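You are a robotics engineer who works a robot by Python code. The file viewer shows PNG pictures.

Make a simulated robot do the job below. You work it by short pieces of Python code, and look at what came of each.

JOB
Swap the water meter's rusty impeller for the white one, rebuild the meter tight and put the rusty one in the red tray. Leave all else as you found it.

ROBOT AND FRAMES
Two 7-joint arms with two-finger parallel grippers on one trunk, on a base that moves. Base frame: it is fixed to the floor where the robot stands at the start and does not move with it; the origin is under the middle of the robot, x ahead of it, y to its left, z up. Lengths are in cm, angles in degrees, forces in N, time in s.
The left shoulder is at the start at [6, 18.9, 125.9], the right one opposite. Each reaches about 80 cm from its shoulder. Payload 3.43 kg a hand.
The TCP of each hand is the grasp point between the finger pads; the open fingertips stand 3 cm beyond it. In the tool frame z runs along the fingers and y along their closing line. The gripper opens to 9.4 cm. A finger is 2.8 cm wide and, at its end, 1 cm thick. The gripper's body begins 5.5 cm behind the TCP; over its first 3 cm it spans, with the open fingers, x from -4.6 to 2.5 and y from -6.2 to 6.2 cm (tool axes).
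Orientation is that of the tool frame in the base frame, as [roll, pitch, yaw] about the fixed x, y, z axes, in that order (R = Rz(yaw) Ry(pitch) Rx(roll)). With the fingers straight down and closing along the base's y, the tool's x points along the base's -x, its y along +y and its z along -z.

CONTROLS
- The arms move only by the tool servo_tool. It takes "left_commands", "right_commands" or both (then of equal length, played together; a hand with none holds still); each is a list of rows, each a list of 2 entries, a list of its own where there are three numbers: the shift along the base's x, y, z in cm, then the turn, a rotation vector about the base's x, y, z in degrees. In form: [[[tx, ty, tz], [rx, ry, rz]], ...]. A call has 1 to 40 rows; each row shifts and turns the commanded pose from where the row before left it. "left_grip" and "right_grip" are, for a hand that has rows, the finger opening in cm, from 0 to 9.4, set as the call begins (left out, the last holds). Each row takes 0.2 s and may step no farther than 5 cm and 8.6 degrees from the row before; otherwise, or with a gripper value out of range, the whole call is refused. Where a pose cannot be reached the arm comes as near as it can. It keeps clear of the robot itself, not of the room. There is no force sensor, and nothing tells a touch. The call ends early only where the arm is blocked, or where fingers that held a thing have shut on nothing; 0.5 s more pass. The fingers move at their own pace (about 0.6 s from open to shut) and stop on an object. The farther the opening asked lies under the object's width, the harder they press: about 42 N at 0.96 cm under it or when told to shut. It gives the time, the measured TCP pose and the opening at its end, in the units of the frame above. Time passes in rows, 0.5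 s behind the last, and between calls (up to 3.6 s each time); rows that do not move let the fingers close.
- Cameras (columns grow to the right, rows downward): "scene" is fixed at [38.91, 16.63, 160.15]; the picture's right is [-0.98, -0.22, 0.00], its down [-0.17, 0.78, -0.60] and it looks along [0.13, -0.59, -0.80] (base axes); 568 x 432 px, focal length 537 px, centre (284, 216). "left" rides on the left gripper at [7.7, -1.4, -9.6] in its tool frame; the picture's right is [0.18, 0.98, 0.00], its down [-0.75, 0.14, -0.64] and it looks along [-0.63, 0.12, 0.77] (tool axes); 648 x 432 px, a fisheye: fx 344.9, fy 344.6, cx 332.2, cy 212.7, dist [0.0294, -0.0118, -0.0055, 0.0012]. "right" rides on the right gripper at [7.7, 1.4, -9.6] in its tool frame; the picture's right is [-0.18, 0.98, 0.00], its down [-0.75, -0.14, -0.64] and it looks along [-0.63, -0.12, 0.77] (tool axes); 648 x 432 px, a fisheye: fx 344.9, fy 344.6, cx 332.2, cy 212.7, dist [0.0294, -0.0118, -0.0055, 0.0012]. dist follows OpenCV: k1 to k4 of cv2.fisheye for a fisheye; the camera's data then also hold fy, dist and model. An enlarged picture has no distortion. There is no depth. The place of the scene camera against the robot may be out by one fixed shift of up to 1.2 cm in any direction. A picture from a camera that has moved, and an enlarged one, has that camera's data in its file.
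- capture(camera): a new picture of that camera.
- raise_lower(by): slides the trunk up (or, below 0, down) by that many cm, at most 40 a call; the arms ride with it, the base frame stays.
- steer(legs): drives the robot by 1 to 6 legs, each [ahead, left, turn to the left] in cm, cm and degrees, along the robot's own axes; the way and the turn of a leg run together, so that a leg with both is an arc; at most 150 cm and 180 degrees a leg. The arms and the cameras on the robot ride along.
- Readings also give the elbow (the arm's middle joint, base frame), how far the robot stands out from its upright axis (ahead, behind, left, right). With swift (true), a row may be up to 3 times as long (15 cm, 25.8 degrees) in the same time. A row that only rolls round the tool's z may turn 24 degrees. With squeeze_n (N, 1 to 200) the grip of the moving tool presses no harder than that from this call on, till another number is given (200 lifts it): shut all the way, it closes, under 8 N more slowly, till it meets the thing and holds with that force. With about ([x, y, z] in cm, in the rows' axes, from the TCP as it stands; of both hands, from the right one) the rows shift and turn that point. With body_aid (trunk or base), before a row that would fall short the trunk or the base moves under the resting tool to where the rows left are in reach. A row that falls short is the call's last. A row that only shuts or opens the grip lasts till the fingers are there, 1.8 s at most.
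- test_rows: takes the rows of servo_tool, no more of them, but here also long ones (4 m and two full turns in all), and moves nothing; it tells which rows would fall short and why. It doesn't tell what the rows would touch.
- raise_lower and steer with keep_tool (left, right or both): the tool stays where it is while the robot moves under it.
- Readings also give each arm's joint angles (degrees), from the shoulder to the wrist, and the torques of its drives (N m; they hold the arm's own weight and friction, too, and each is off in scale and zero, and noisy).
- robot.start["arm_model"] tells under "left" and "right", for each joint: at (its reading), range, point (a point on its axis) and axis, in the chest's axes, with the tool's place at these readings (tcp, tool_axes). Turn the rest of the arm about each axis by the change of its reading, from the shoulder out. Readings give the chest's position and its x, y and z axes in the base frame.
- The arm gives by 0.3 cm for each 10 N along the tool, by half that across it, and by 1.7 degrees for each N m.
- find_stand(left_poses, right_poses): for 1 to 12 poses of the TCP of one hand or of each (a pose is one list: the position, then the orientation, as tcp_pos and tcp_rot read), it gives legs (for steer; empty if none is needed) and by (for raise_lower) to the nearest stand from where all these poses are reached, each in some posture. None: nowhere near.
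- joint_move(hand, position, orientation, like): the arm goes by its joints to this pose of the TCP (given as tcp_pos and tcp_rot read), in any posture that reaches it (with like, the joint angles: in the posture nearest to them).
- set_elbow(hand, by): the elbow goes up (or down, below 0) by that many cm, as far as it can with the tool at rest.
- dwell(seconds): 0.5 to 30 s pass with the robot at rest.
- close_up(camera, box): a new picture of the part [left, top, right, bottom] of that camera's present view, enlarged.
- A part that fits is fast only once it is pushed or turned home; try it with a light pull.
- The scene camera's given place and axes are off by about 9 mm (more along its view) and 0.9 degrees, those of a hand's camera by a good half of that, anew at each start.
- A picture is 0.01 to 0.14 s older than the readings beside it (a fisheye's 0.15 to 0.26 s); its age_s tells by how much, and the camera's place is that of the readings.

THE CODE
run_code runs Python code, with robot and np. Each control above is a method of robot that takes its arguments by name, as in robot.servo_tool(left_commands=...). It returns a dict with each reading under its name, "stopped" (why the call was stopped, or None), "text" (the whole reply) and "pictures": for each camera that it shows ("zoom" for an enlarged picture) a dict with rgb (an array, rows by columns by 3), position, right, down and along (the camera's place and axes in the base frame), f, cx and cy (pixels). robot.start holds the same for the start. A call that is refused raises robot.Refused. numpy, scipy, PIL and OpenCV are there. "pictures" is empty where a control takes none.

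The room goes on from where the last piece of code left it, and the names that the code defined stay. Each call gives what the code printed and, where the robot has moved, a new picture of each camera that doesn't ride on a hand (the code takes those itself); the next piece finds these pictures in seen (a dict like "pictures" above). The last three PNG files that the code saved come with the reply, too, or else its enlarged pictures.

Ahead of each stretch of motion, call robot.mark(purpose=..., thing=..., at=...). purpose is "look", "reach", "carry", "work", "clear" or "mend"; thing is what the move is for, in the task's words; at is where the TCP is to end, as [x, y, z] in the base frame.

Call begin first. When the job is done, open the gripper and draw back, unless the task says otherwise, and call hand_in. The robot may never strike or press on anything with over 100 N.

Request:
begin()

```text
The code runs in /workdir/runs/start0.
time_s: 0.0
left_tcp_pos: [41.38, -1.35, 100.5]
left_tcp_rot: [179.8, 0.0, 180.0]
left_width: 9.39
left_joint angles: [-29.6, 37.0, 23.1, 92.5, 0.1, 27.4, 29.6]
left_joint torques: [-0.44, -12.37, -8.81, -2.99, 0.04, 0.0, -0.02]
left_elbow: [27.78, 6.5, 143.44]
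right_tcp_pos: [17.35, -52.85, 104.14]
right_tcp_rot: [179.8, -0.1, -180.0]
right_width: 9.4
right_joint angles: [71.6, 27.2, 20.9, 107.7, 0.0, 24.1, -71.5]
right_joint torques: [-0.79, -11.4, -8.41, -3.6, -0.01, -0.3, -0.15]
right_elbow: [12.69, -39.12, 147.77]
trunk travel left (down, up): [-83.1, 15.9]
robot x, y, heading: [-0.02, 0.44, -0.1]
stands out: [46.8, 23.0, 27.6, 59.1]
chest position: [0.18, -0.19, 125.84]
chest axes: [[1.0, 0.0, -0.001], [0.0, 1.0, 0.0017], [0.001, -0.0017, 1.0]]
at 0 s; pictures: scene
```

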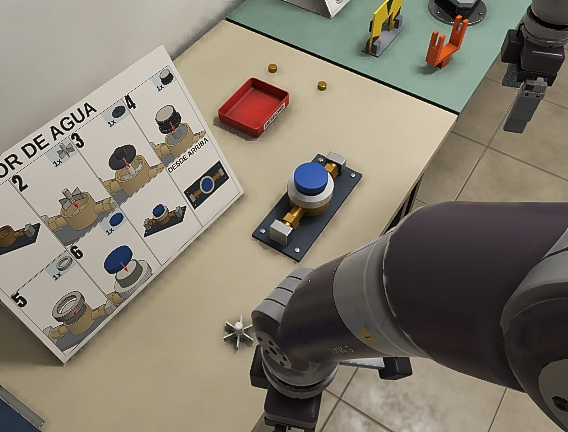

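```python
from PIL import Image
import json
print(robot.start.keys())
print(robot.start['arm_model'])
def save(p,name):
    Image.fromarray(np.asarray(p['rgb']).astype(np.uint8)).save(name)
r=robot.capture(camera='left'); print(r['text']); L0=r['pictures']['left']; save(L0,'l.png')
r=robot.capture(camera='right'); print(r['text']); R0=r['pictures']['right']; save(R0,'r.png')
r=robot.close_up(camera='scene',box=[0,40,260,370]); print(r['text']); save(r['pictures']['zoom'],'z.png')
print({k:v for k,v in r['pictures']['zoom'].items() if k!='rgb'})
print({k:v for k,v in L0.items() if k!='rgb'})
```

```text
dict_keys(['stopped', 'text', 'time_s', 'left_tcp_pos', 'left_tcp_rot', 'left_width', 'left_joint angles', 'left_joint torques', 'left_elbow', 'right_tcp_pos', 'right_tcp_rot', 'right_width', 'right_joint angles', 'right_joint torques', 'right_elbow', 'trunk travel left (down, up)', 'robot x, y, heading', 'stands out', 'chest position', 'chest axes', 'pictures', 'arm_model'])
{'left': {'at': [-29.62, 37.03, 23.05, 92.54, 0.07, 27.36, 29.56], 'range': [[-129.0, 129.0], [-18.0, 155.0], [-26.0, 95.0], [2.0, 147.0], [-164.0, 164.0], [-115.0, 55.0], [-172.0, 172.0]], 'point': [[5.88, 19.08, -9.99], [5.87, 19.1, 0.01], [14.17, 14.39, 12.7], [27.63, 6.75, 17.64], [33.78, 3.25, 11.57], [41.15, -0.96, -4.75], [41.15, -0.98, -11.75]], 'axis': [[-0.001, 0.0017, 1.0], [0.4943, 0.8693, -0.001], [0.4943, 0.8693, -0.001], [0.4943, 0.8693, -0.001], [-0.4007, 0.2288, 0.8872], [0.4934, 0.8698, -0.0015], [-0.0011, 0.0024, 1.0]], 'slides': [False, False, False, False, False, False, False], 'tcp': [41.17, -1.01, -25.25], 'tool_axes': [[-1.0, 0.0, -0.0011], [0.0, 1.0, -0.0024], [0.0011, -0.0024, -1.0]]}, 'right': {'at': [71.58, 27.24, 20.93, 107.66, -0.03, 24.14, -71.55], 'range': [[-129.0, 129.0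], [-18.0, 155.0], [-26.0, 95.0], [2.0, 147.0], [-164.0, 164.0], [-115.0, 55.0], [-172.0, 172.0]], 'point': [[5.88, -18.68, -9.92], [5.87, -18.67, 0.08], [8.16, -25.54, 14.21], [12.62, -38.94, 22.24], [14.74, -45.32, 15.77], [17.14, -52.49, -0.99], [17.15, -52.51, -7.99]], 'axis': [[0.001, -0.0017, -1.0], [0.9487, 0.316, 0.0004], [0.9487, 0.316, 0.0004], [0.9487, 0.316, 0.0004], [0.1303, -0.39, -0.9116], [0.9486, 0.3166, 0.0002], [0.0009, -0.0023, -1.0]], 'slides': [False, False, False, False, False, False, False], 'tcp': [17.16, -52.54, -21.49], 'tool_axes': [[-1.0, 0.0, -0.0009], [0.0, 1.0, -0.0023], [0.0009, -0.0023, -1.0]]}}
taken
taken
1.31 times; it has an f, cx and cy of its own
{'position': array([ 38.91,  16.63, 160.15]), 'right': array([-0.9764, -0.2162,  0.    ]), 'down': array([-0.173 ,  0.7813, -0.5997]), 'along': array([ 0.1296, -0.5856, -0.8002]), 'f': 703.0, 'cx': 371.8, 'cy': 230.4, 'age_s': 0.063}
{'position': array([ 33.8 ,  -2.87, 110.18]), 'right': array([-0.1839,  0.9829,  0.0012]), 'down': array([0.7541, 0.1403, 0.6416]), 'along': array([ 0.6304,  0.119 , -0.7671]), 'f': 344.9, 'cx': 332.2, 'cy': 212.7, 'fy': 344.6, 'dist': array([ 0.0294, -0.0118, -0.0055,  0.0012]), 'model': 'fisheye', 'age_s': 0.241}
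at 0 s; pictures: l.png, r.png, z.png
```

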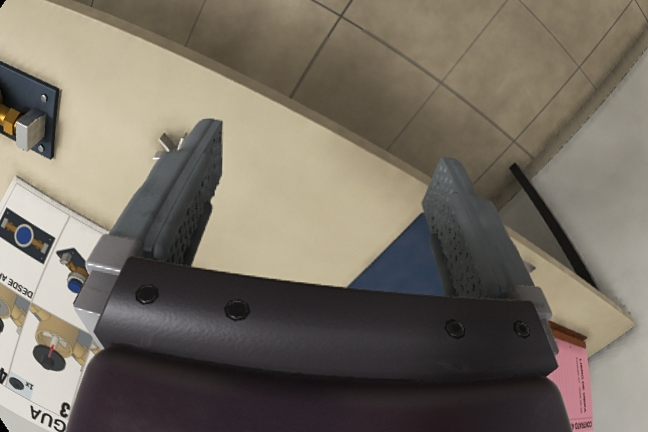

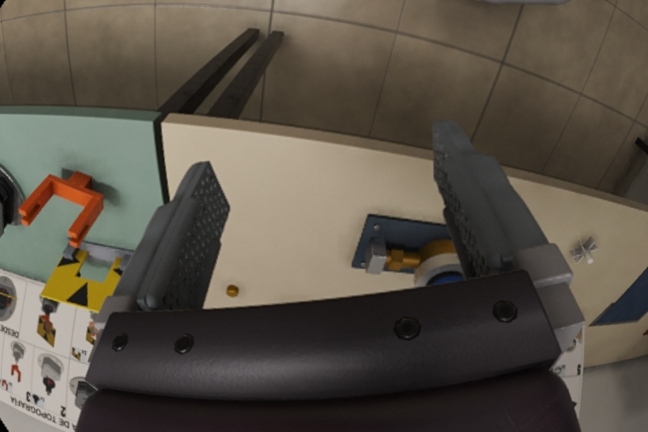

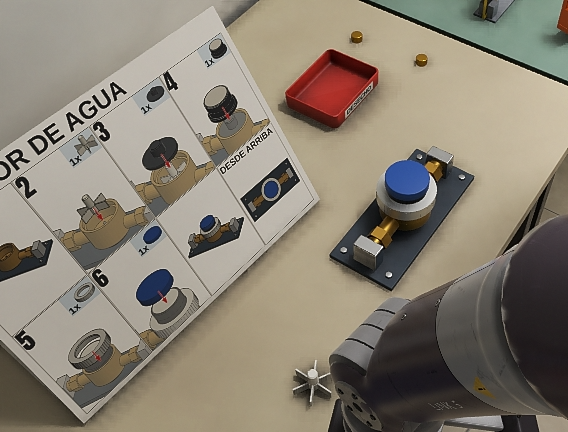

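```python
def zoom(cam,box,name,scale=2):
    r=robot.close_up(camera=cam,box=box); p=r['pictures']['zoom']
    im=Image.fromarray(np.asarray(p['rgb']).astype(np.uint8))
    if scale!=1: im=im.resize((im.width*scale,im.height*scale),Image.LANCZOS)
    im.save(name); print(r['text'], {k:v for k,v in p.items() if k in('f','cx','cy')})
    return p
a=zoom('scene',[20,130,140,250],'a.png')
b=zoom('scene',[90,60,220,200],'b.png')
c=zoom('scene',[10,210,160,360],'c.png')
```

```text
3.60 times; it has an f, cx and cy of its own {'f': 1933.3, 'cx': 1018.4, 'cy': 309.6}
3.09 times; it has an f, cx and cy of its own {'f': 1657.1, 'cx': 682.1, 'cy': 481.4}
2.88 times; it has an f, cx and cy of its own {'f': 1546.7, 'cx': 817.9, 'cy': 17.3}
at 0 s; pictures: a.png, b.png, c.png
```

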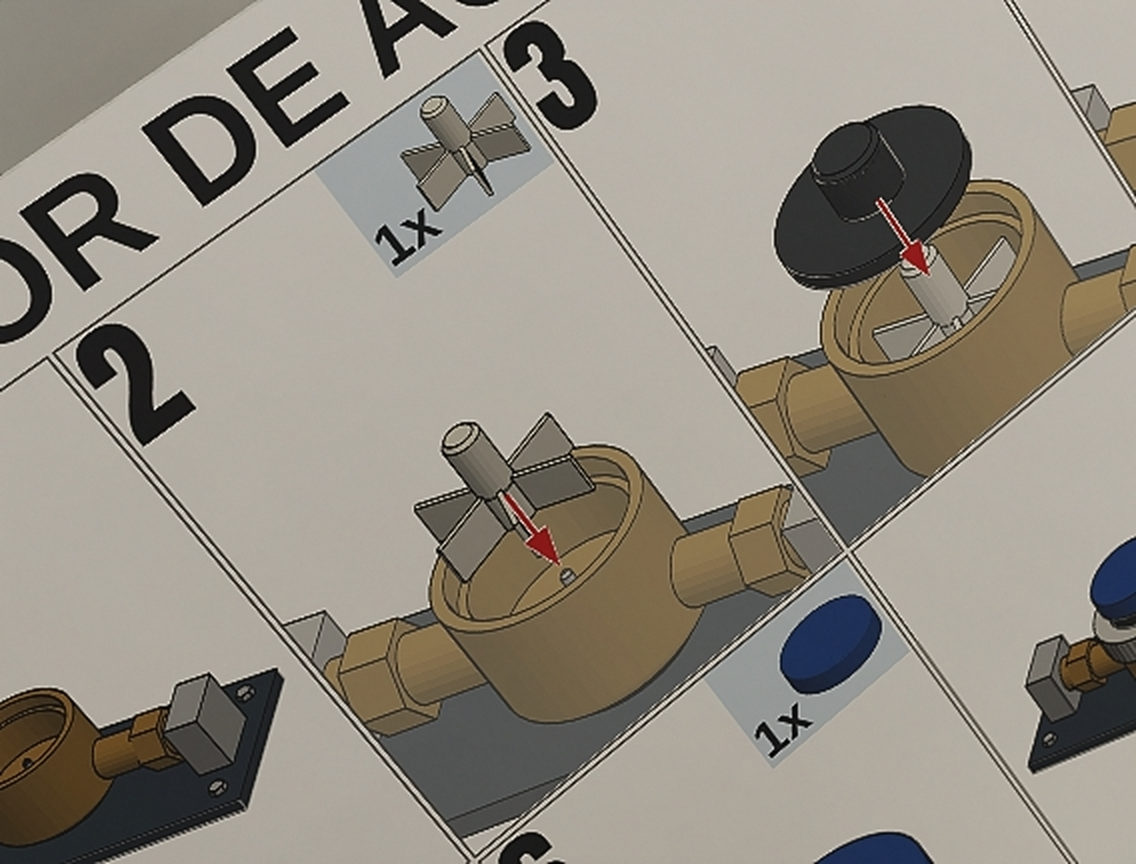

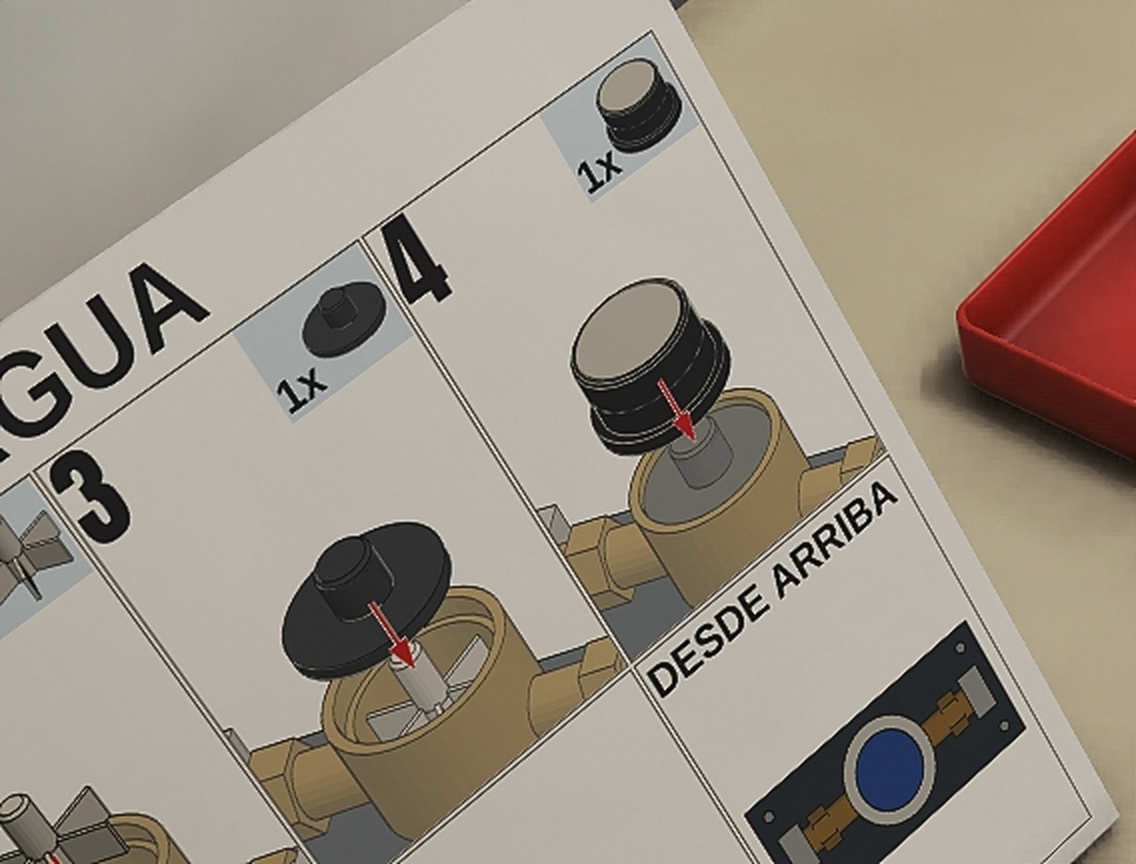

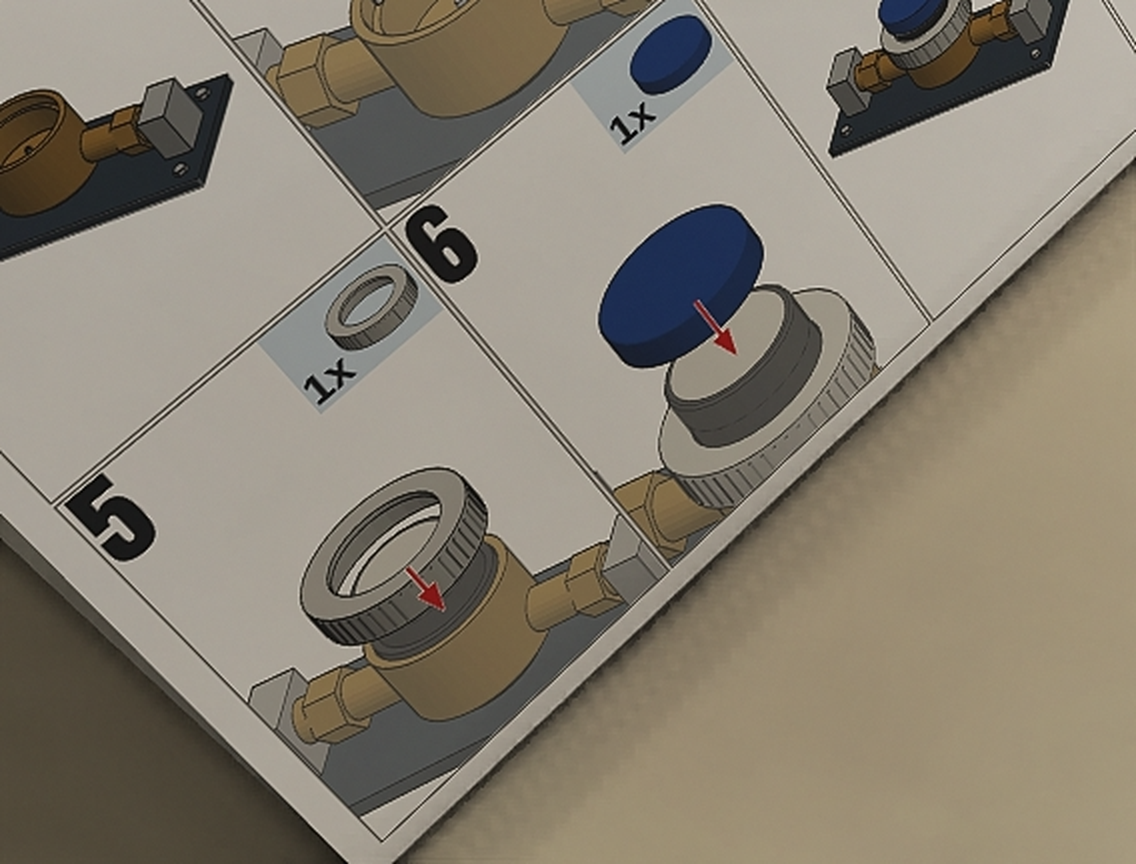

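```python
zm=zoom('scene',[260,145,356,217],'a.png')
zi=zoom('scene',[195,295,291,367],'b.png')
zb=zoom('scene',[220,135,390,265],'c.png')
```

```text
5.92 times; it has an f, cx and cy of its own {'f': 3177.5, 'cx': 142.0, 'cy': 423.1}
5.92 times; it has an f, cx and cy of its own {'f': 3177.5, 'cx': 526.6, 'cy': -464.4}
3.32 times; it has an f, cx and cy of its own {'f': 1784.6, 'cx': 214.2, 'cy': 269.2}
at 0 s; pictures: a.png, b.png, c.png
```

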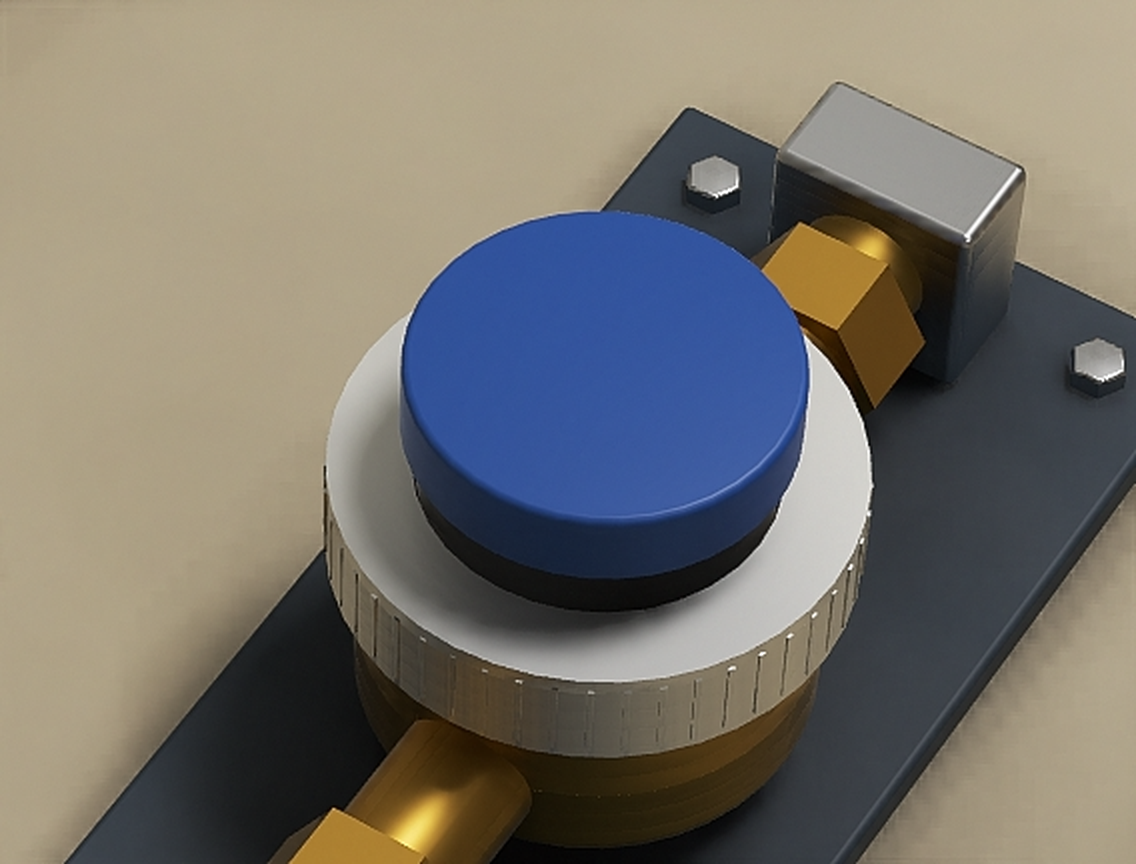

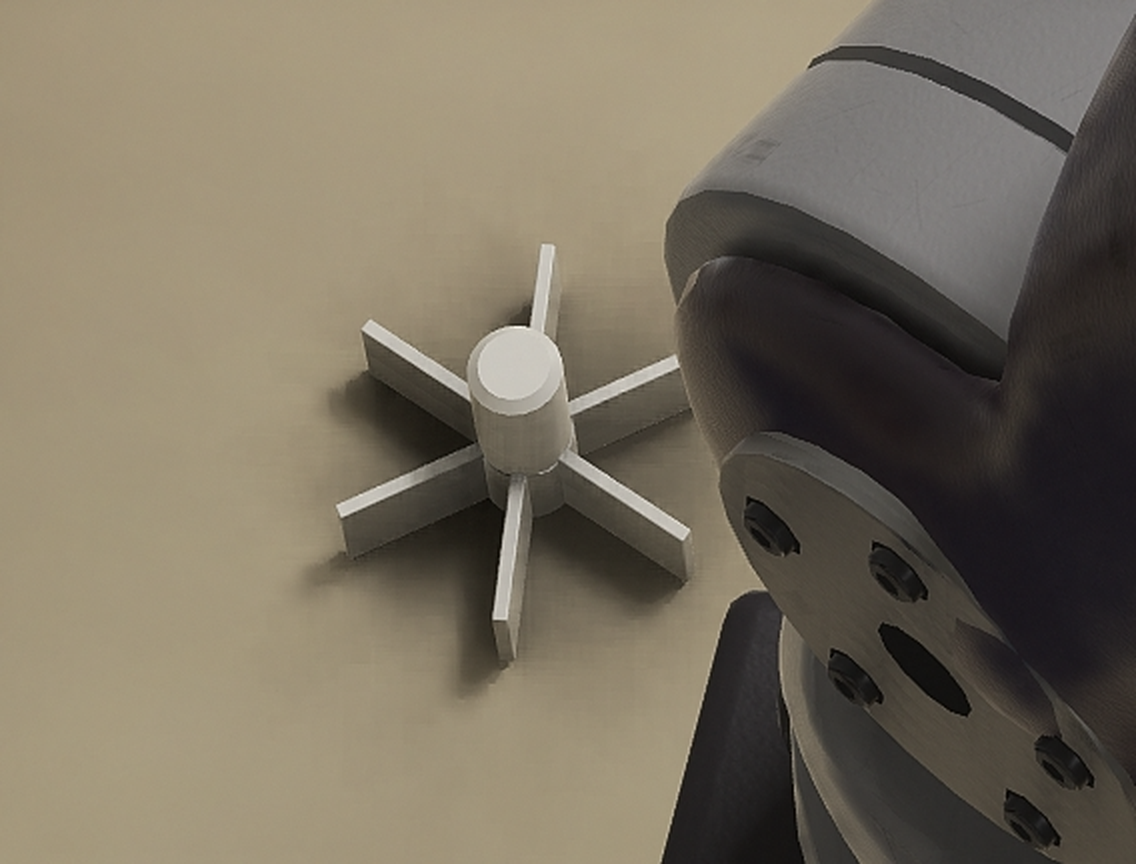

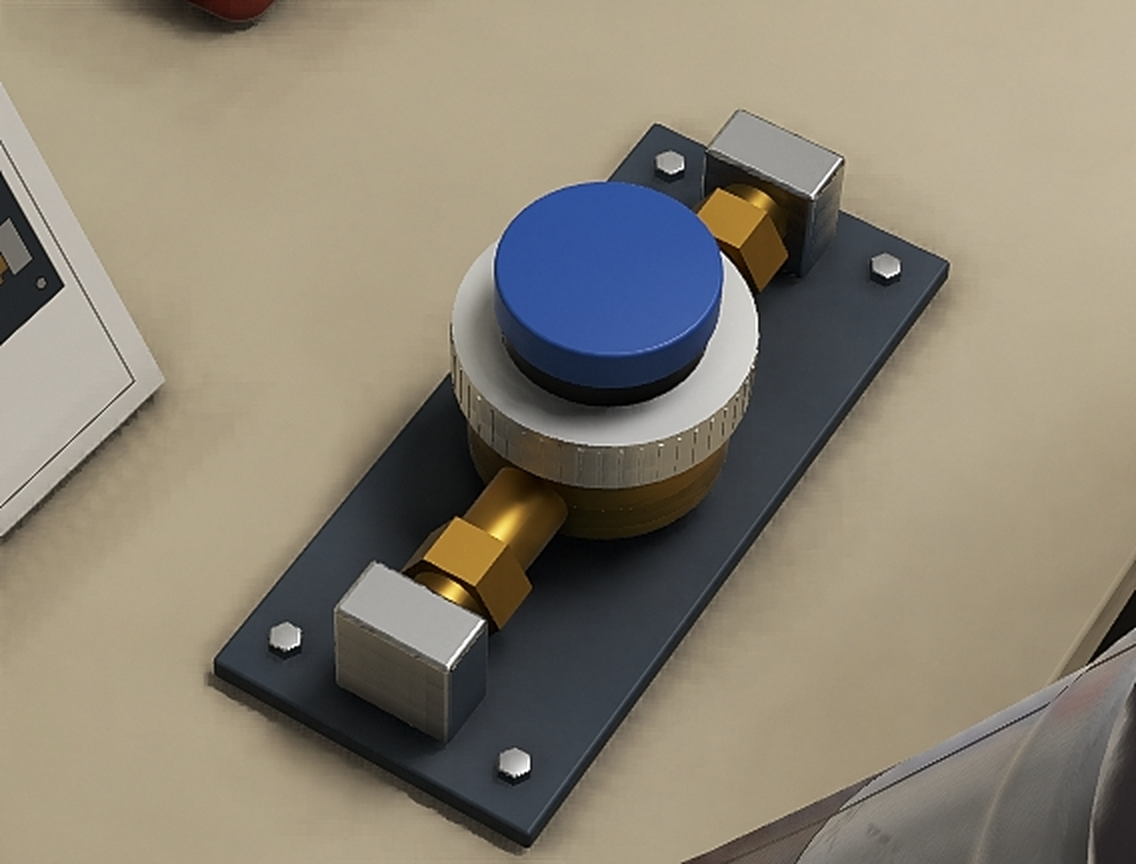

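```python
zl=zoom('left',[0,50,150,170],'a.png')
zr=zoom('right',[340,195,480,300],'b.png')
zr2=zoom('right',[535,215,635,285],'c.png')
for p in (zl,zr,zr2): print({k:v for k,v in p.items() if k!='rgb'}, p['rgb'].shape)
```

```text
1.84 times; it has an f, cx and cy of its own {'f': 635.9, 'cx': 1017.7, 'cy': 616.6}
4.26 times; it has an f, cx and cy of its own {'f': 1468.0, 'cx': -33.6, 'cy': 162.5}
3.46 times; it has an f, cx and cy of its own {'f': 1194.8, 'cx': -788.0, 'cy': 147.7}
{'position': array([ 33.8 ,  -2.87, 110.18]), 'right': array([-0.1839,  0.9829,  0.0012]), 'down': array([0.7541, 0.1403, 0.6416]), 'along': array([ 0.6304,  0.119 , -0.7671]), 'f': 635.9, 'cx': 1017.7, 'cy': 616.6, 'age_s': 0.241} (648, 648, 3)
{'position': array([  9.84, -51.41, 113.67]), 'right': array([1.848e-01, 9.828e-01, 9.000e-04]), 'down': array([ 0.7544, -0.1425,  0.6408]), 'along': array([ 0.6299, -0.1177, -0.7677]), 'f': 1468.0, 'cx': -33.6, 'cy': 162.5, 'age_s': 0.199} (648, 648, 3)
{'position': array([  9.84, -51.41, 113.67]), 'right': array([1.848e-01, 9.828e-01, 9.000e-04]), 'down': array([ 0.7544, -0.1425,  0.6408]), 'along': array([ 0.6299, -0.1177, -0.7677]), 'f': 1194.8, 'cx': -788.0, 'cy': 147.7, 'age_s': 0.199} (648, 648, 3)
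at 0 s; pictures: a.png, b.png, c.png
```

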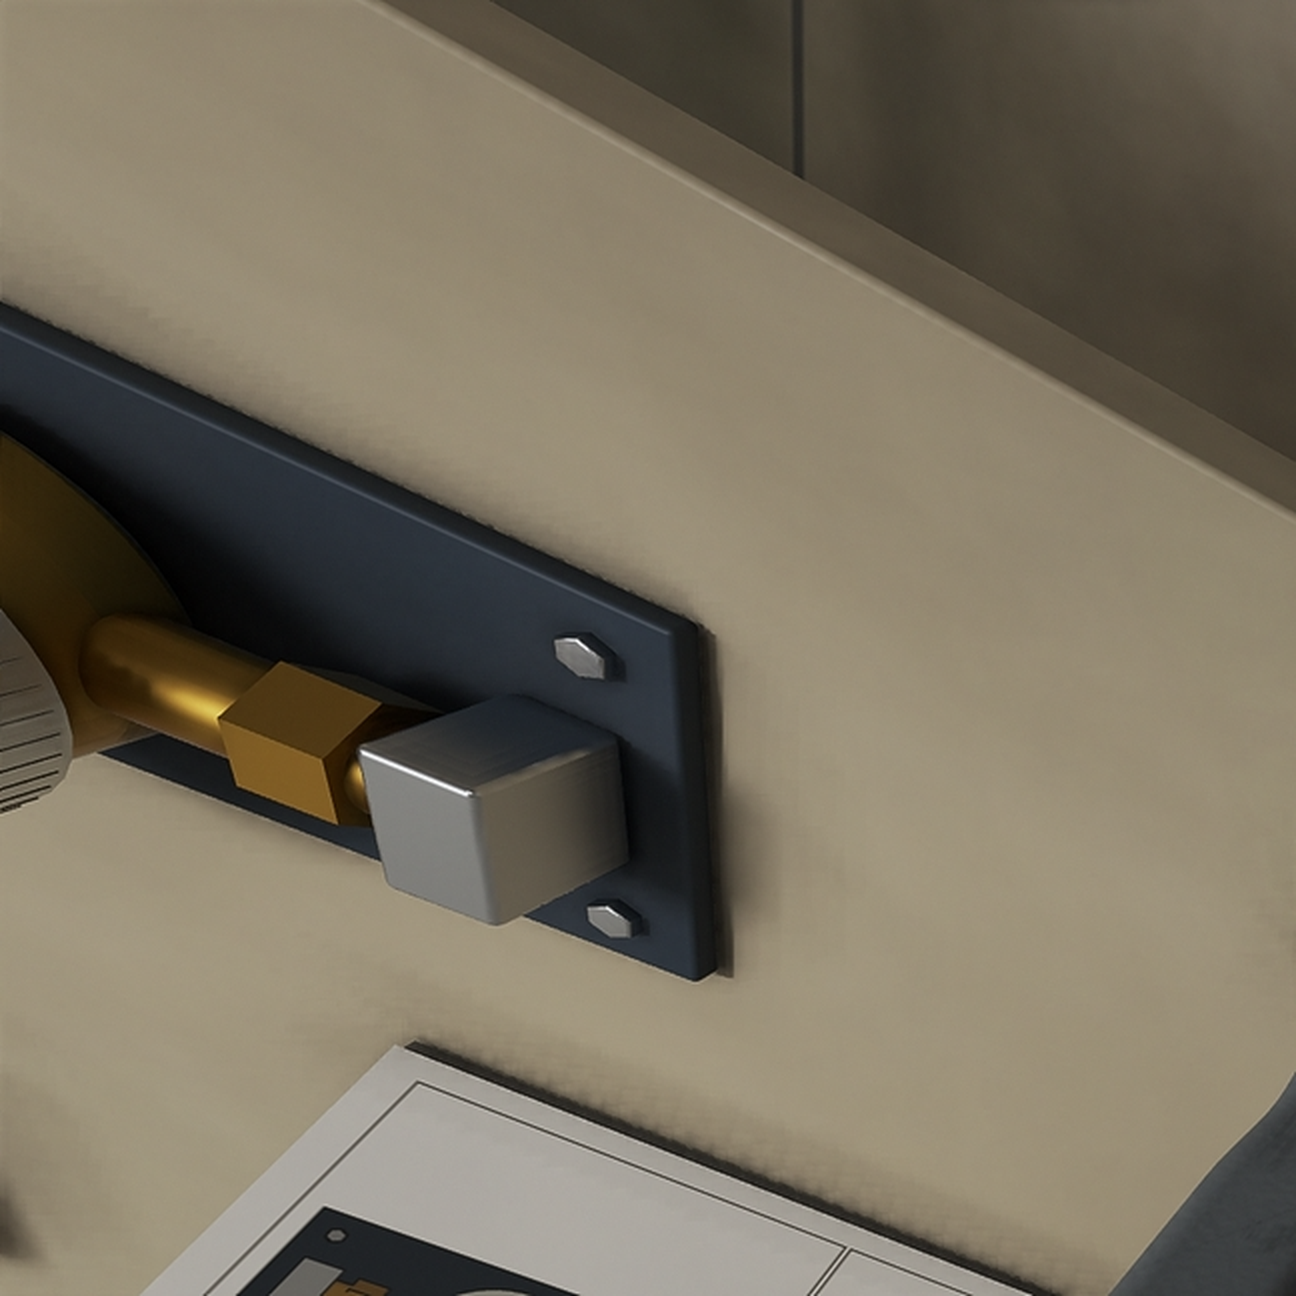

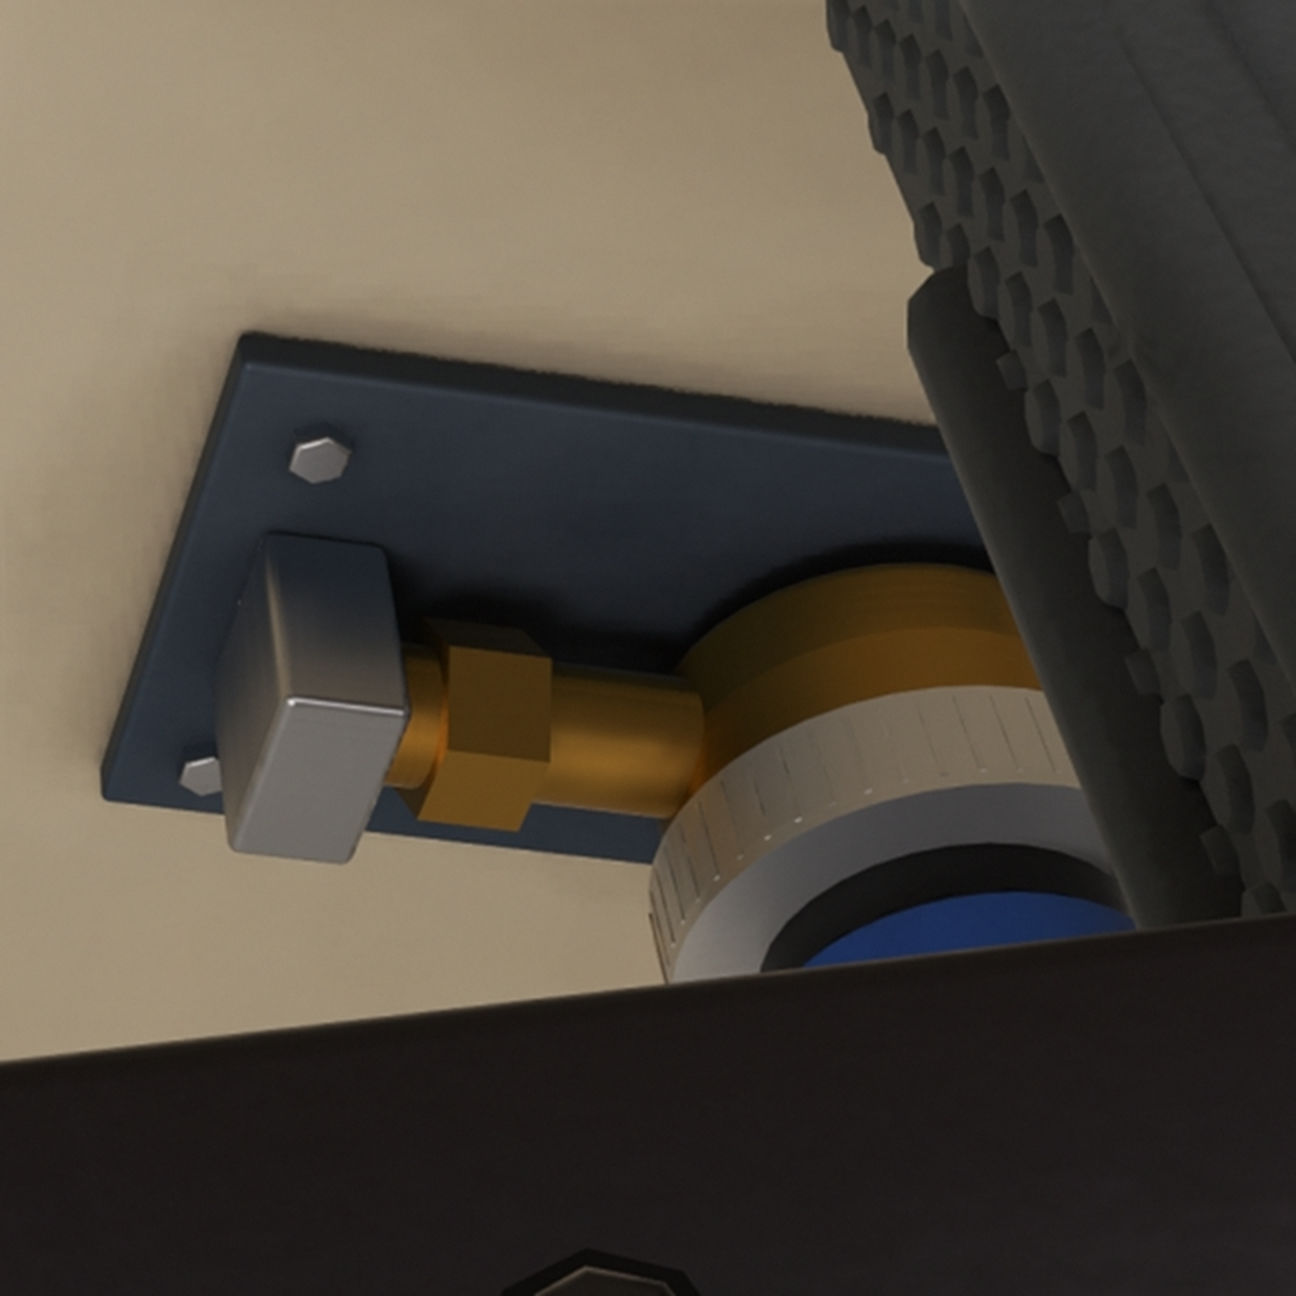

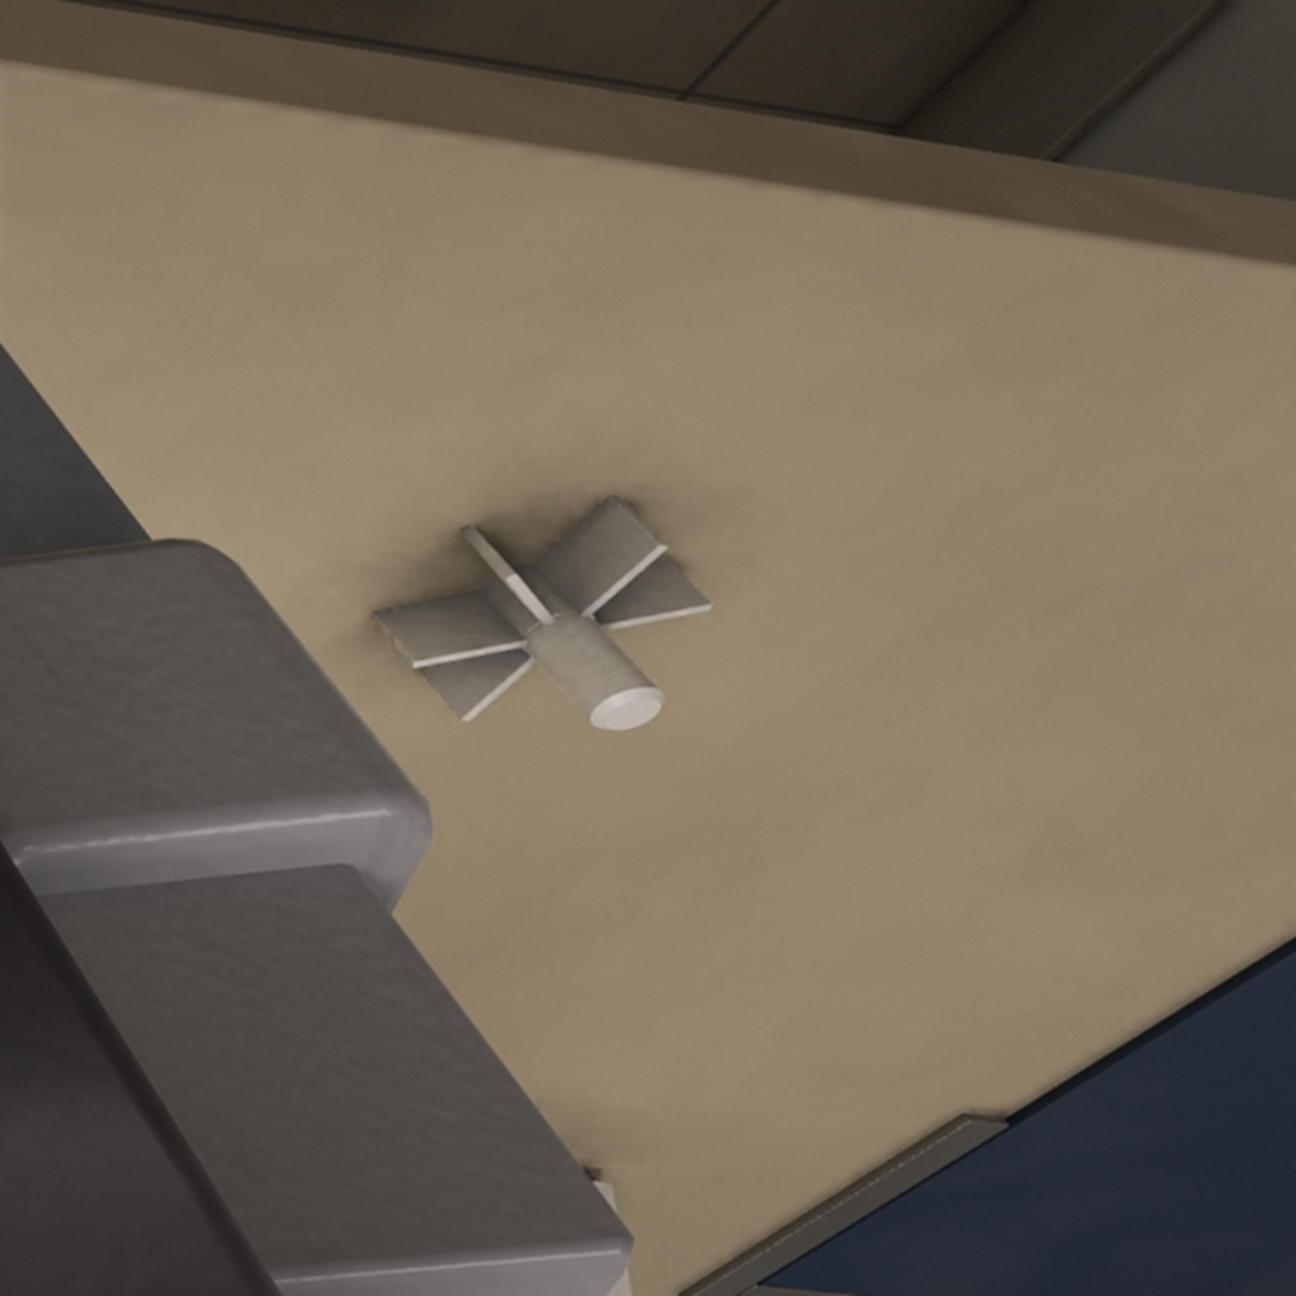

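```python
from scipy.spatial.transform import Rotation as Rot
from scipy.optimize import least_squares
import cv2
np.set_printoptions(precision=2,suppress=True,linewidth=150)
def ray(p,u,v,s=2):
    # u,v in the saved (scaled) picture
    u=u/s; v=v/s
    if p.get('model')=='fisheye':
        K=np.array([[p['f'],0,p['cx']],[0,p['fy'],p['cy']],[0,0,1]])
        x,y=cv2.fisheye.undistortPoints(np.array([[[u,v]]],float),K,np.array(p['dist']))[0,0]
    else:
        x=(u-p['cx'])/p['f']; y=(v-p['cy'])/p['f']
    d=np.array(p['along'])+x*np.array(p['right'])+y*np.array(p['down'])
    return np.array(p['position'],float), d/np.linalg.norm(d)
def tri(*rays):
    A=np.zeros((3,3));b=np.zeros(3)
    for o,d in rays:
        M=np.eye(3)-np.outer(d,d);A+=M;b+=M@o
    X=np.linalg.solve(A,b)
    return X,[round(float(np.linalg.norm(np.cross(X-o,d))),2) for o,d in rays]
def onz(r,z):
    o,d=r; return o+d*(z-o[2])/d[2]
pairs={'D':((zb,514,762),(zl,580,657)),'C':((zb,285,635),(zl,610,919)),
'n1':((zb,486,617),(zl,360,750)),'n2':((zb,447,671),(zl,470,794)),'n3':((zb,335,611),(zl,496,924)),'n4':((zb,375,562),(zl,387,882)),
'B':((zb,885,266),(zr,319,460)),'A':((zb,670,162),(zr,205,776)),
'f1':((zb,845,158),(zr,290,702)),'f2':((zb,812,198),(zr,406,710)),'f3':((zb,707,150),(zr,350,862)),'f4':((zb,741,110),(zr,232,850)),
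'imp':((zi,515,365),(zr2,627,709)),'board':((zb,164,380),(zl,400,1046))}
for k,v in pairs.items(): print(k,tri(*[ray(*q) for q in v]))
```

```text
D (array([ 48.64, -35.93,  78.05]), [0.61, 0.61])
C (array([ 55.63, -38.14,  78.73]), [0.68, 0.68])
n1 (array([ 49.91, -37.93,  81.82]), [0.61, 0.61])
n2 (array([ 50.47, -35.82,  82.06]), [0.56, 0.56])
n3 (array([ 53.79, -36.88,  82.27]), [0.6, 0.6])
n4 (array([ 53.13, -38.86,  82.15]), [0.56, 0.56])
B (array([ 40.18, -51.77,  82.3 ]), [0.96, 0.96])
A (array([ 46.97, -54.36,  82.2 ]), [1.03, 1.03])
f1 (array([ 41.83, -52.68,  85.44]), [0.96, 0.96])
f2 (array([ 42.49, -51.07,  85.31]), [0.99, 0.99])
f3 (array([ 45.7 , -52.2 ,  85.32]), [0.99, 0.99])
f4 (array([ 45.04, -53.91,  85.35]), [0.98, 0.98])
imp (array([ 53.05, -16.7 ,  83.8 ]), [0.64, 0.64])
board (array([ 61.43, -46.6 ,  78.38]), [0.67, 0.67])
at 0 s; pictures: none, as the robot has not moved
```

```python
zs3=zoom('scene',[340,0,568,170],'a.png')
zr3=zoom('right',[0,100,260,310],'b.png')
zs4=zoom('scene',[200,40,350,150],'c.png')
```

```text
2.49 times; it has an f, cx and cy of its own {'f': 1337.9, 'cx': -139.5, 'cy': 538.1}
1.47 times; it has an f, cx and cy of its own {'f': 508.2, 'cx': 755.7, 'cy': 343.1}
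3.79 times; it has an f, cx and cy of its own {'f': 2033.6, 'cx': 318.1, 'cy': 674.2}
at 0 s; pictures: a.png, b.png, c.png
```

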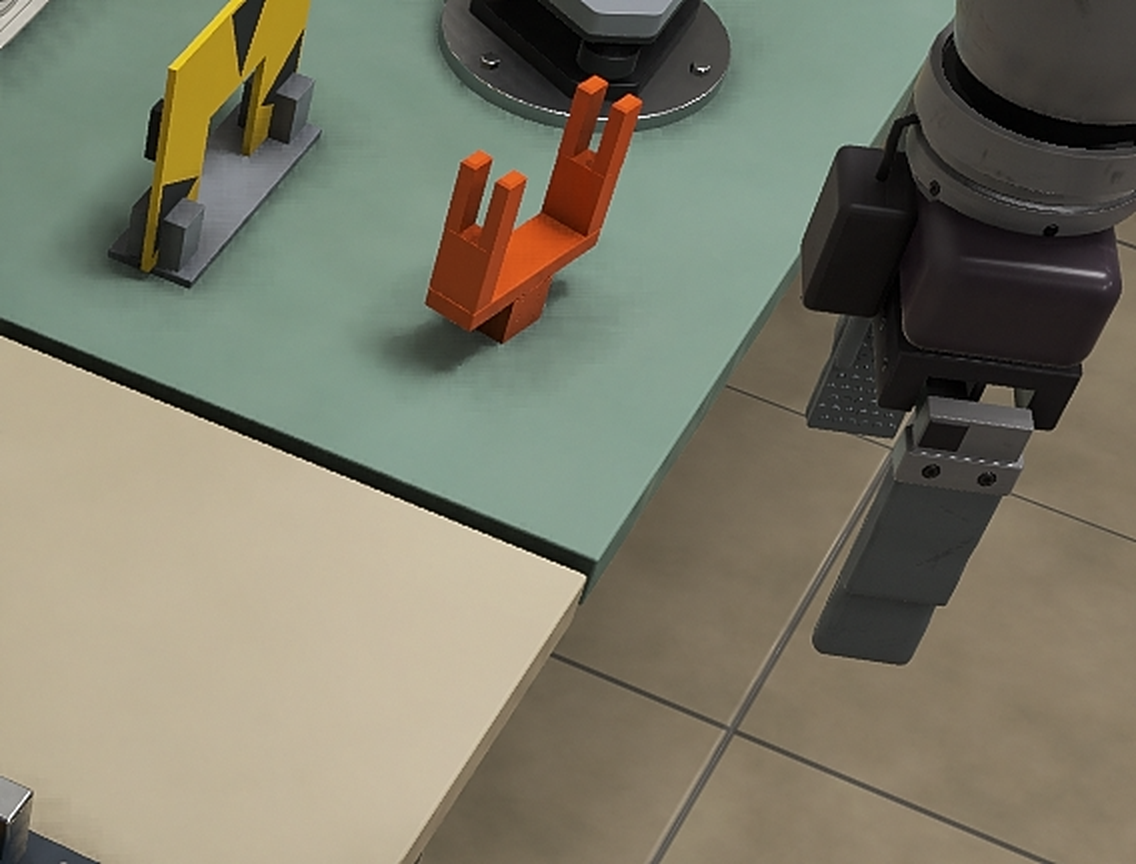

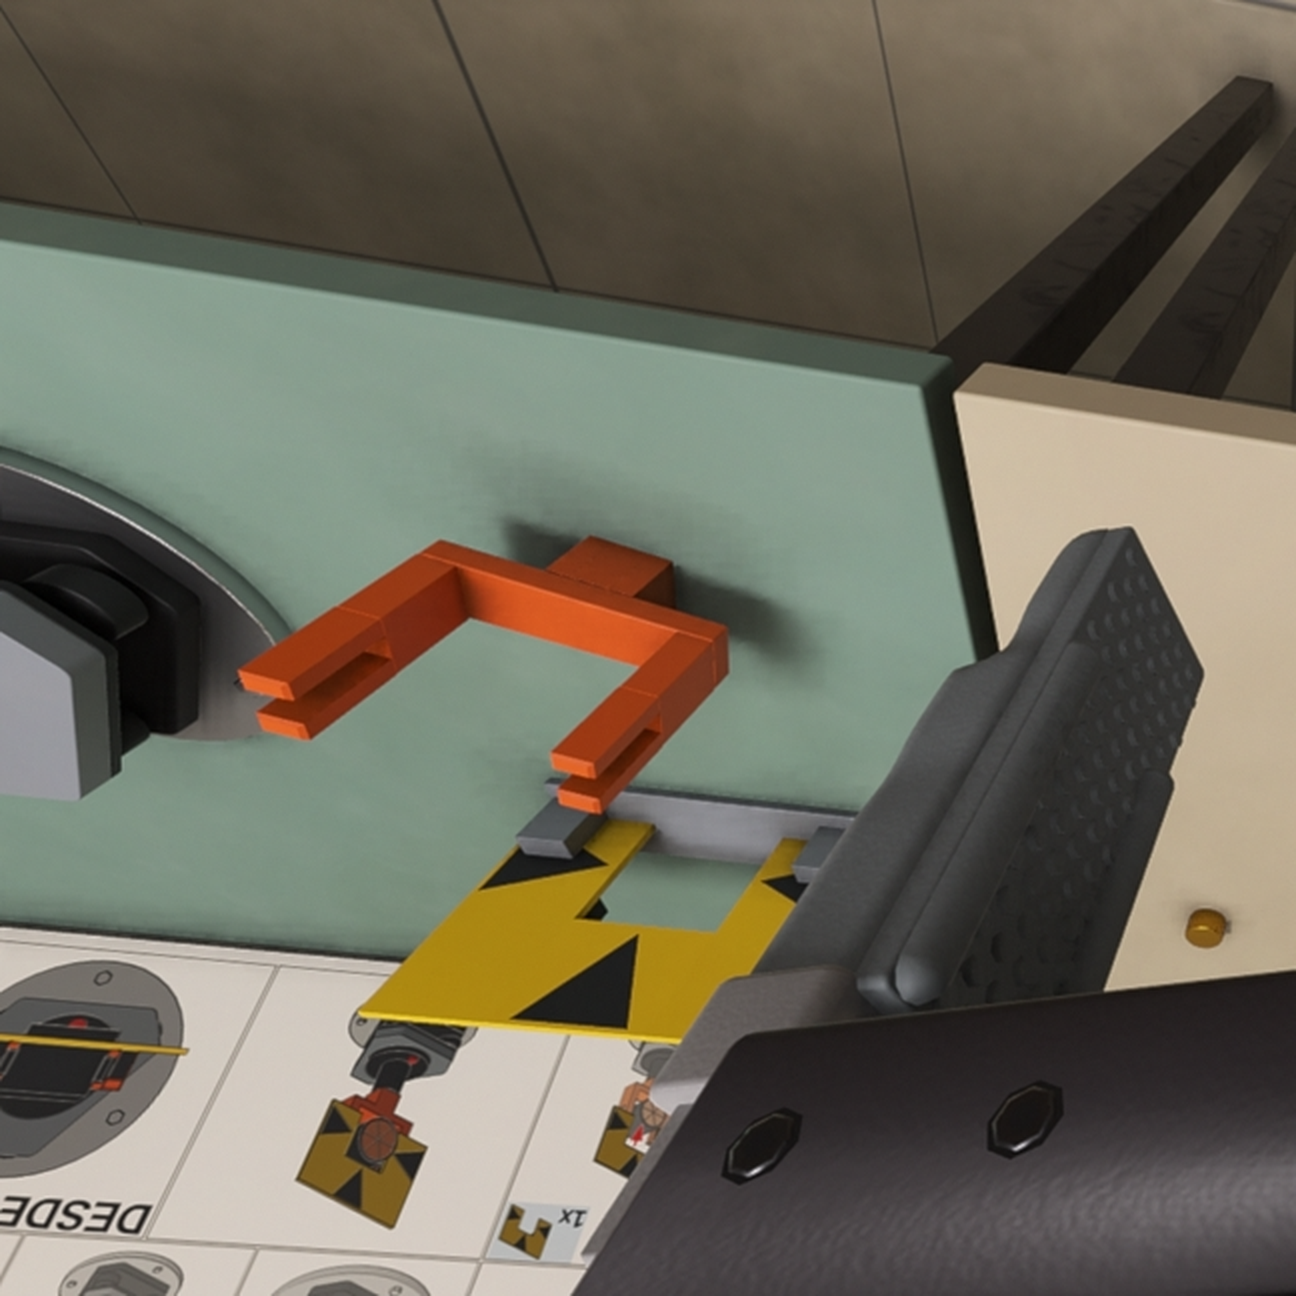

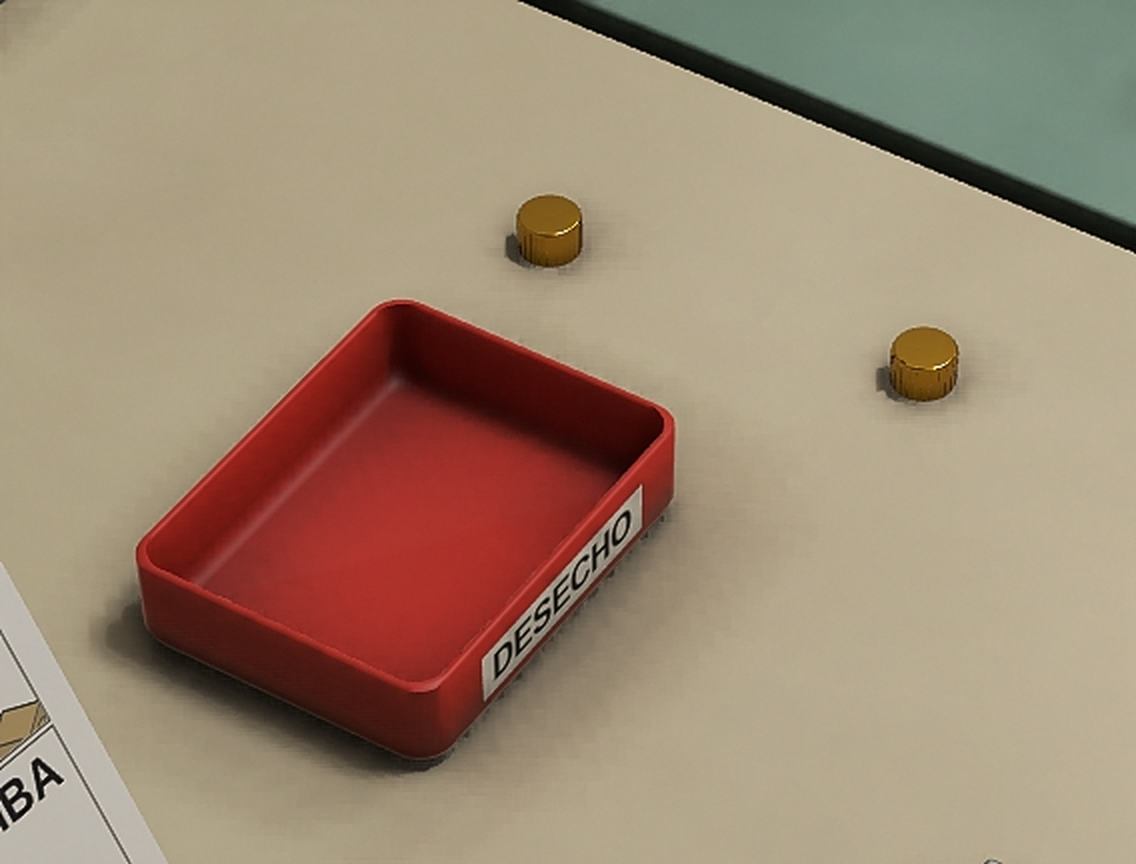

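```python
for p in (zb,zi,zm,zs3,zs4): p['cam']='scene'
for p in (zl,L0): p['cam']='left'
for p in (zr,zr2,zr3,R0): p['cam']='right'
CAL={'scene':np.zeros(6),'left':np.zeros(6),'right':np.zeros(6)}
def campose(p,cal=None):
    c=(cal or CAL)[p['cam']]
    R=np.array([p['right'],p['down'],p['along']],float).T
    U,_,Vt=np.linalg.svd(R);R=U@Vt
    return np.array(p['position'],float)+R@c[:3], R@Rot.from_rotvec(np.radians(c[3:])).as_matrix()
def proj(p,X,s=2,cal=None):
    o,R=campose(p,cal); q=(np.atleast_2d(X)-o)@R
    x=q[:,0]/q[:,2];y=q[:,1]/q[:,2]
    if p.get('model')=='fisheye':
        r=np.hypot(q[:,0],q[:,1]);th=np.arctan2(r,q[:,2]);k=p['dist']
        td=th*(1+k[0]*th**2+k[1]*th**4+k[2]*th**6+k[3]*th**8)
        uv=np.c_[p['cx']+p['f']*td*q[:,0]/r,p['cy']+p['fy']*td*q[:,1]/r]
    else: uv=np.c_[p['cx']+p['f']*x,p['cy']+p['f']*y]
    return uv*s if np.ndim(X)>1 else uv[0]*s
def cray(p,u,v,s=2,cal=None):
    u=u/s;v=v/s
    if p.get('model')=='fisheye':
        K=np.array([[p['f'],0,p['cx']],[0,p['fy'],p['cy']],[0,0,1]])
        x,y=cv2.fisheye.undistortPoints(np.array([[[u,v]]],float),K,np.array(p['dist']))[0,0]
    else: x=(u-p['cx'])/p['f']; y=(v-p['cy'])/p['f']
    o,R=campose(p,cal); d=R@np.array([x,y,1.]); return o,d/np.linalg.norm(d)
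OBS={k:list(v) for k,v in pairs.items()}
OBS.update({'tc':[(zs3,586,575),(zr3,955,392)],'gc':[(zs3,596,561),(zr3,921,386)],
'p1':[(zs3,477,159),(zr3,580,802)],'p2':[(zs3,511,179),(zr3,573,766)],'p3':[(zs3,593,84),(zr3,283,726)],'p4':[(zs3,628,103),(zr3,267,685)],
'cap2':[(zs4,924,348),(zr3,1205,932)]})
def BA(OBS,extra=None,verbose=True):
    keys=list(OBS); cams=['scene','left','right']
    x0=np.concatenate([CAL[c] for c in cams]+[tri(*[cray(*q) for q in OBS[k]])[0] for k in keys])
    def unpack(x): return {c:x[6*i:6*i+6] for i,c in enumerate(cams)},{k:x[18+3*i:21+3*i] for i,k in enumerate(keys)}
    def f(x):
        cal,P=unpack(x); r=[]
        r+=list(cal['scene']/[.8,.8,1,.55,.55,.55]);r+=list(cal['left']/[.3,.3,.35,.3,.3,.3]);r+=list(cal['right']/[.3,.3,.35,.3,.3,.3])
        for k in keys:
            for q in OBS[k]:
                o,d=cray(*q,cal=cal); v=P[k]-o; e=v-d*(v@d)
                r+=list(e/0.04)
        if extra: r+=list(extra(cal,P))
        return np.array(r)
    s=least_squares(f,x0,loss='soft_l1',f_scale=2); cal,P=unpack(s.x)
    sd=np.sqrt(np.diag(np.linalg.inv(s.jac.T@s.jac))); sc,sP=unpack(sd)
    if verbose:
        for c in cams: print(c,cal[c],sc[c])
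        for k in keys: print(k,P[k],sP[k],[round(float(np.linalg.norm(np.cross(P[k]-cray(*q,cal=cal)[0],cray(*q,cal=cal)[1]))),2) for q in OBS[k]])
    return cal,P
def extra(cal,P):
    r=[]
    for g in (['A','B','C','D'],['n1','n2','n3','n4','f1','f2','f3','f4'],['p1','p2','p3','p4']):
        z=np.array([P[k][2] for k in g]); r+=list((z-z.mean())/0.03)
    r+=list((P['A']-P['B']-P['C']+P['D'])/0.02); r.append((P['A']-P['B'])@(P['D']-P['B'])/20/0.02)
    o,d=cray(zs3,861,659,cal=cal); X=np.array([17.35,-52.85+5.2,101.14]); v=X-o; r+=list((v-d*(v@d))/0.3)
    return r
cal,P=BA(OBS,extra)
```

```text
scene [-0.51 -0.75  0.17 -1.59  0.36 -0.02] [0.44 0.44 0.58 0.26 0.24 0.22]
left [ 0.08 -0.06 -0.18  0.07 -0.02 -0.07] [0.27 0.24 0.28 0.26 0.24 0.25]
right [ 0.11 -0.18  0.12 -0.29 -0.09 -0.12] [0.28 0.23 0.25 0.24 0.23 0.22]
D [ 47.4  -32.4   81.06] [0.29 0.26 0.36] [0.01, 0.01]
C [ 54.15 -34.96  81.06] [0.33 0.27 0.36] [0.01, 0.02]
n1 [ 48.68 -34.52  84.28] [0.29 0.26 0.34] [0.05, 0.05]
n2 [ 49.28 -32.75  84.28] [0.3  0.26 0.34] [0.02, 0.03]
n3 [ 52.48 -33.92  84.28] [0.32 0.26 0.34] [0.02, 0.02]
n4 [ 51.81 -35.65  84.28] [0.31 0.27 0.34] [0.03, 0.03]
B [ 40.29 -51.15  81.06] [0.26 0.31 0.36] [0.02, 0.02]
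A [ 47.05 -53.72  81.06] [0.29 0.33 0.36] [0.02, 0.03]
f1 [ 41.94 -52.08  84.29] [0.26 0.31 0.34] [0.02, 0.03]
f2 [ 42.57 -50.43  84.26] [0.26 0.3  0.34] [0.03, 0.05]
f3 [ 45.78 -51.55  84.28] [0.28 0.31 0.34] [0.01, 0.01]
f4 [ 45.11 -53.28  84.28] [0.28 0.32 0.34] [0.03, 0.03]
imp [ 53.26 -15.83  83.01] [0.34 0.29 0.41] [0.01, 0.01]
board [ 59.62 -42.93  80.63] [0.38 0.31 0.41] [0.0, 0.0]
tc [ 20.88 -73.    80.09] [0.25 0.43 0.38] [0.02, 0.02]
gc [ 20.48 -74.07  80.01] [0.25 0.44 0.38] [0.0, 0.0]
p1 [ 28.5  -86.52  90.01] [0.27 0.51 0.34] [0.01, 0.01]
p2 [ 27.01 -85.47  90.01] [0.27 0.51 0.34] [0.01, 0.01]
p3 [ 23.8  -93.04  90.01] [0.28 0.57 0.34] [0.01, 0.01]
p4 [ 22.29 -91.94  90.01] [0.28 0.56 0.34] [0.01, 0.01]
cap2 [ 50.51 -75.43  80.93] [0.34 0.46 0.39] [0.05, 0.05]
at 0 s; pictures: none, as the robot has not moved
```

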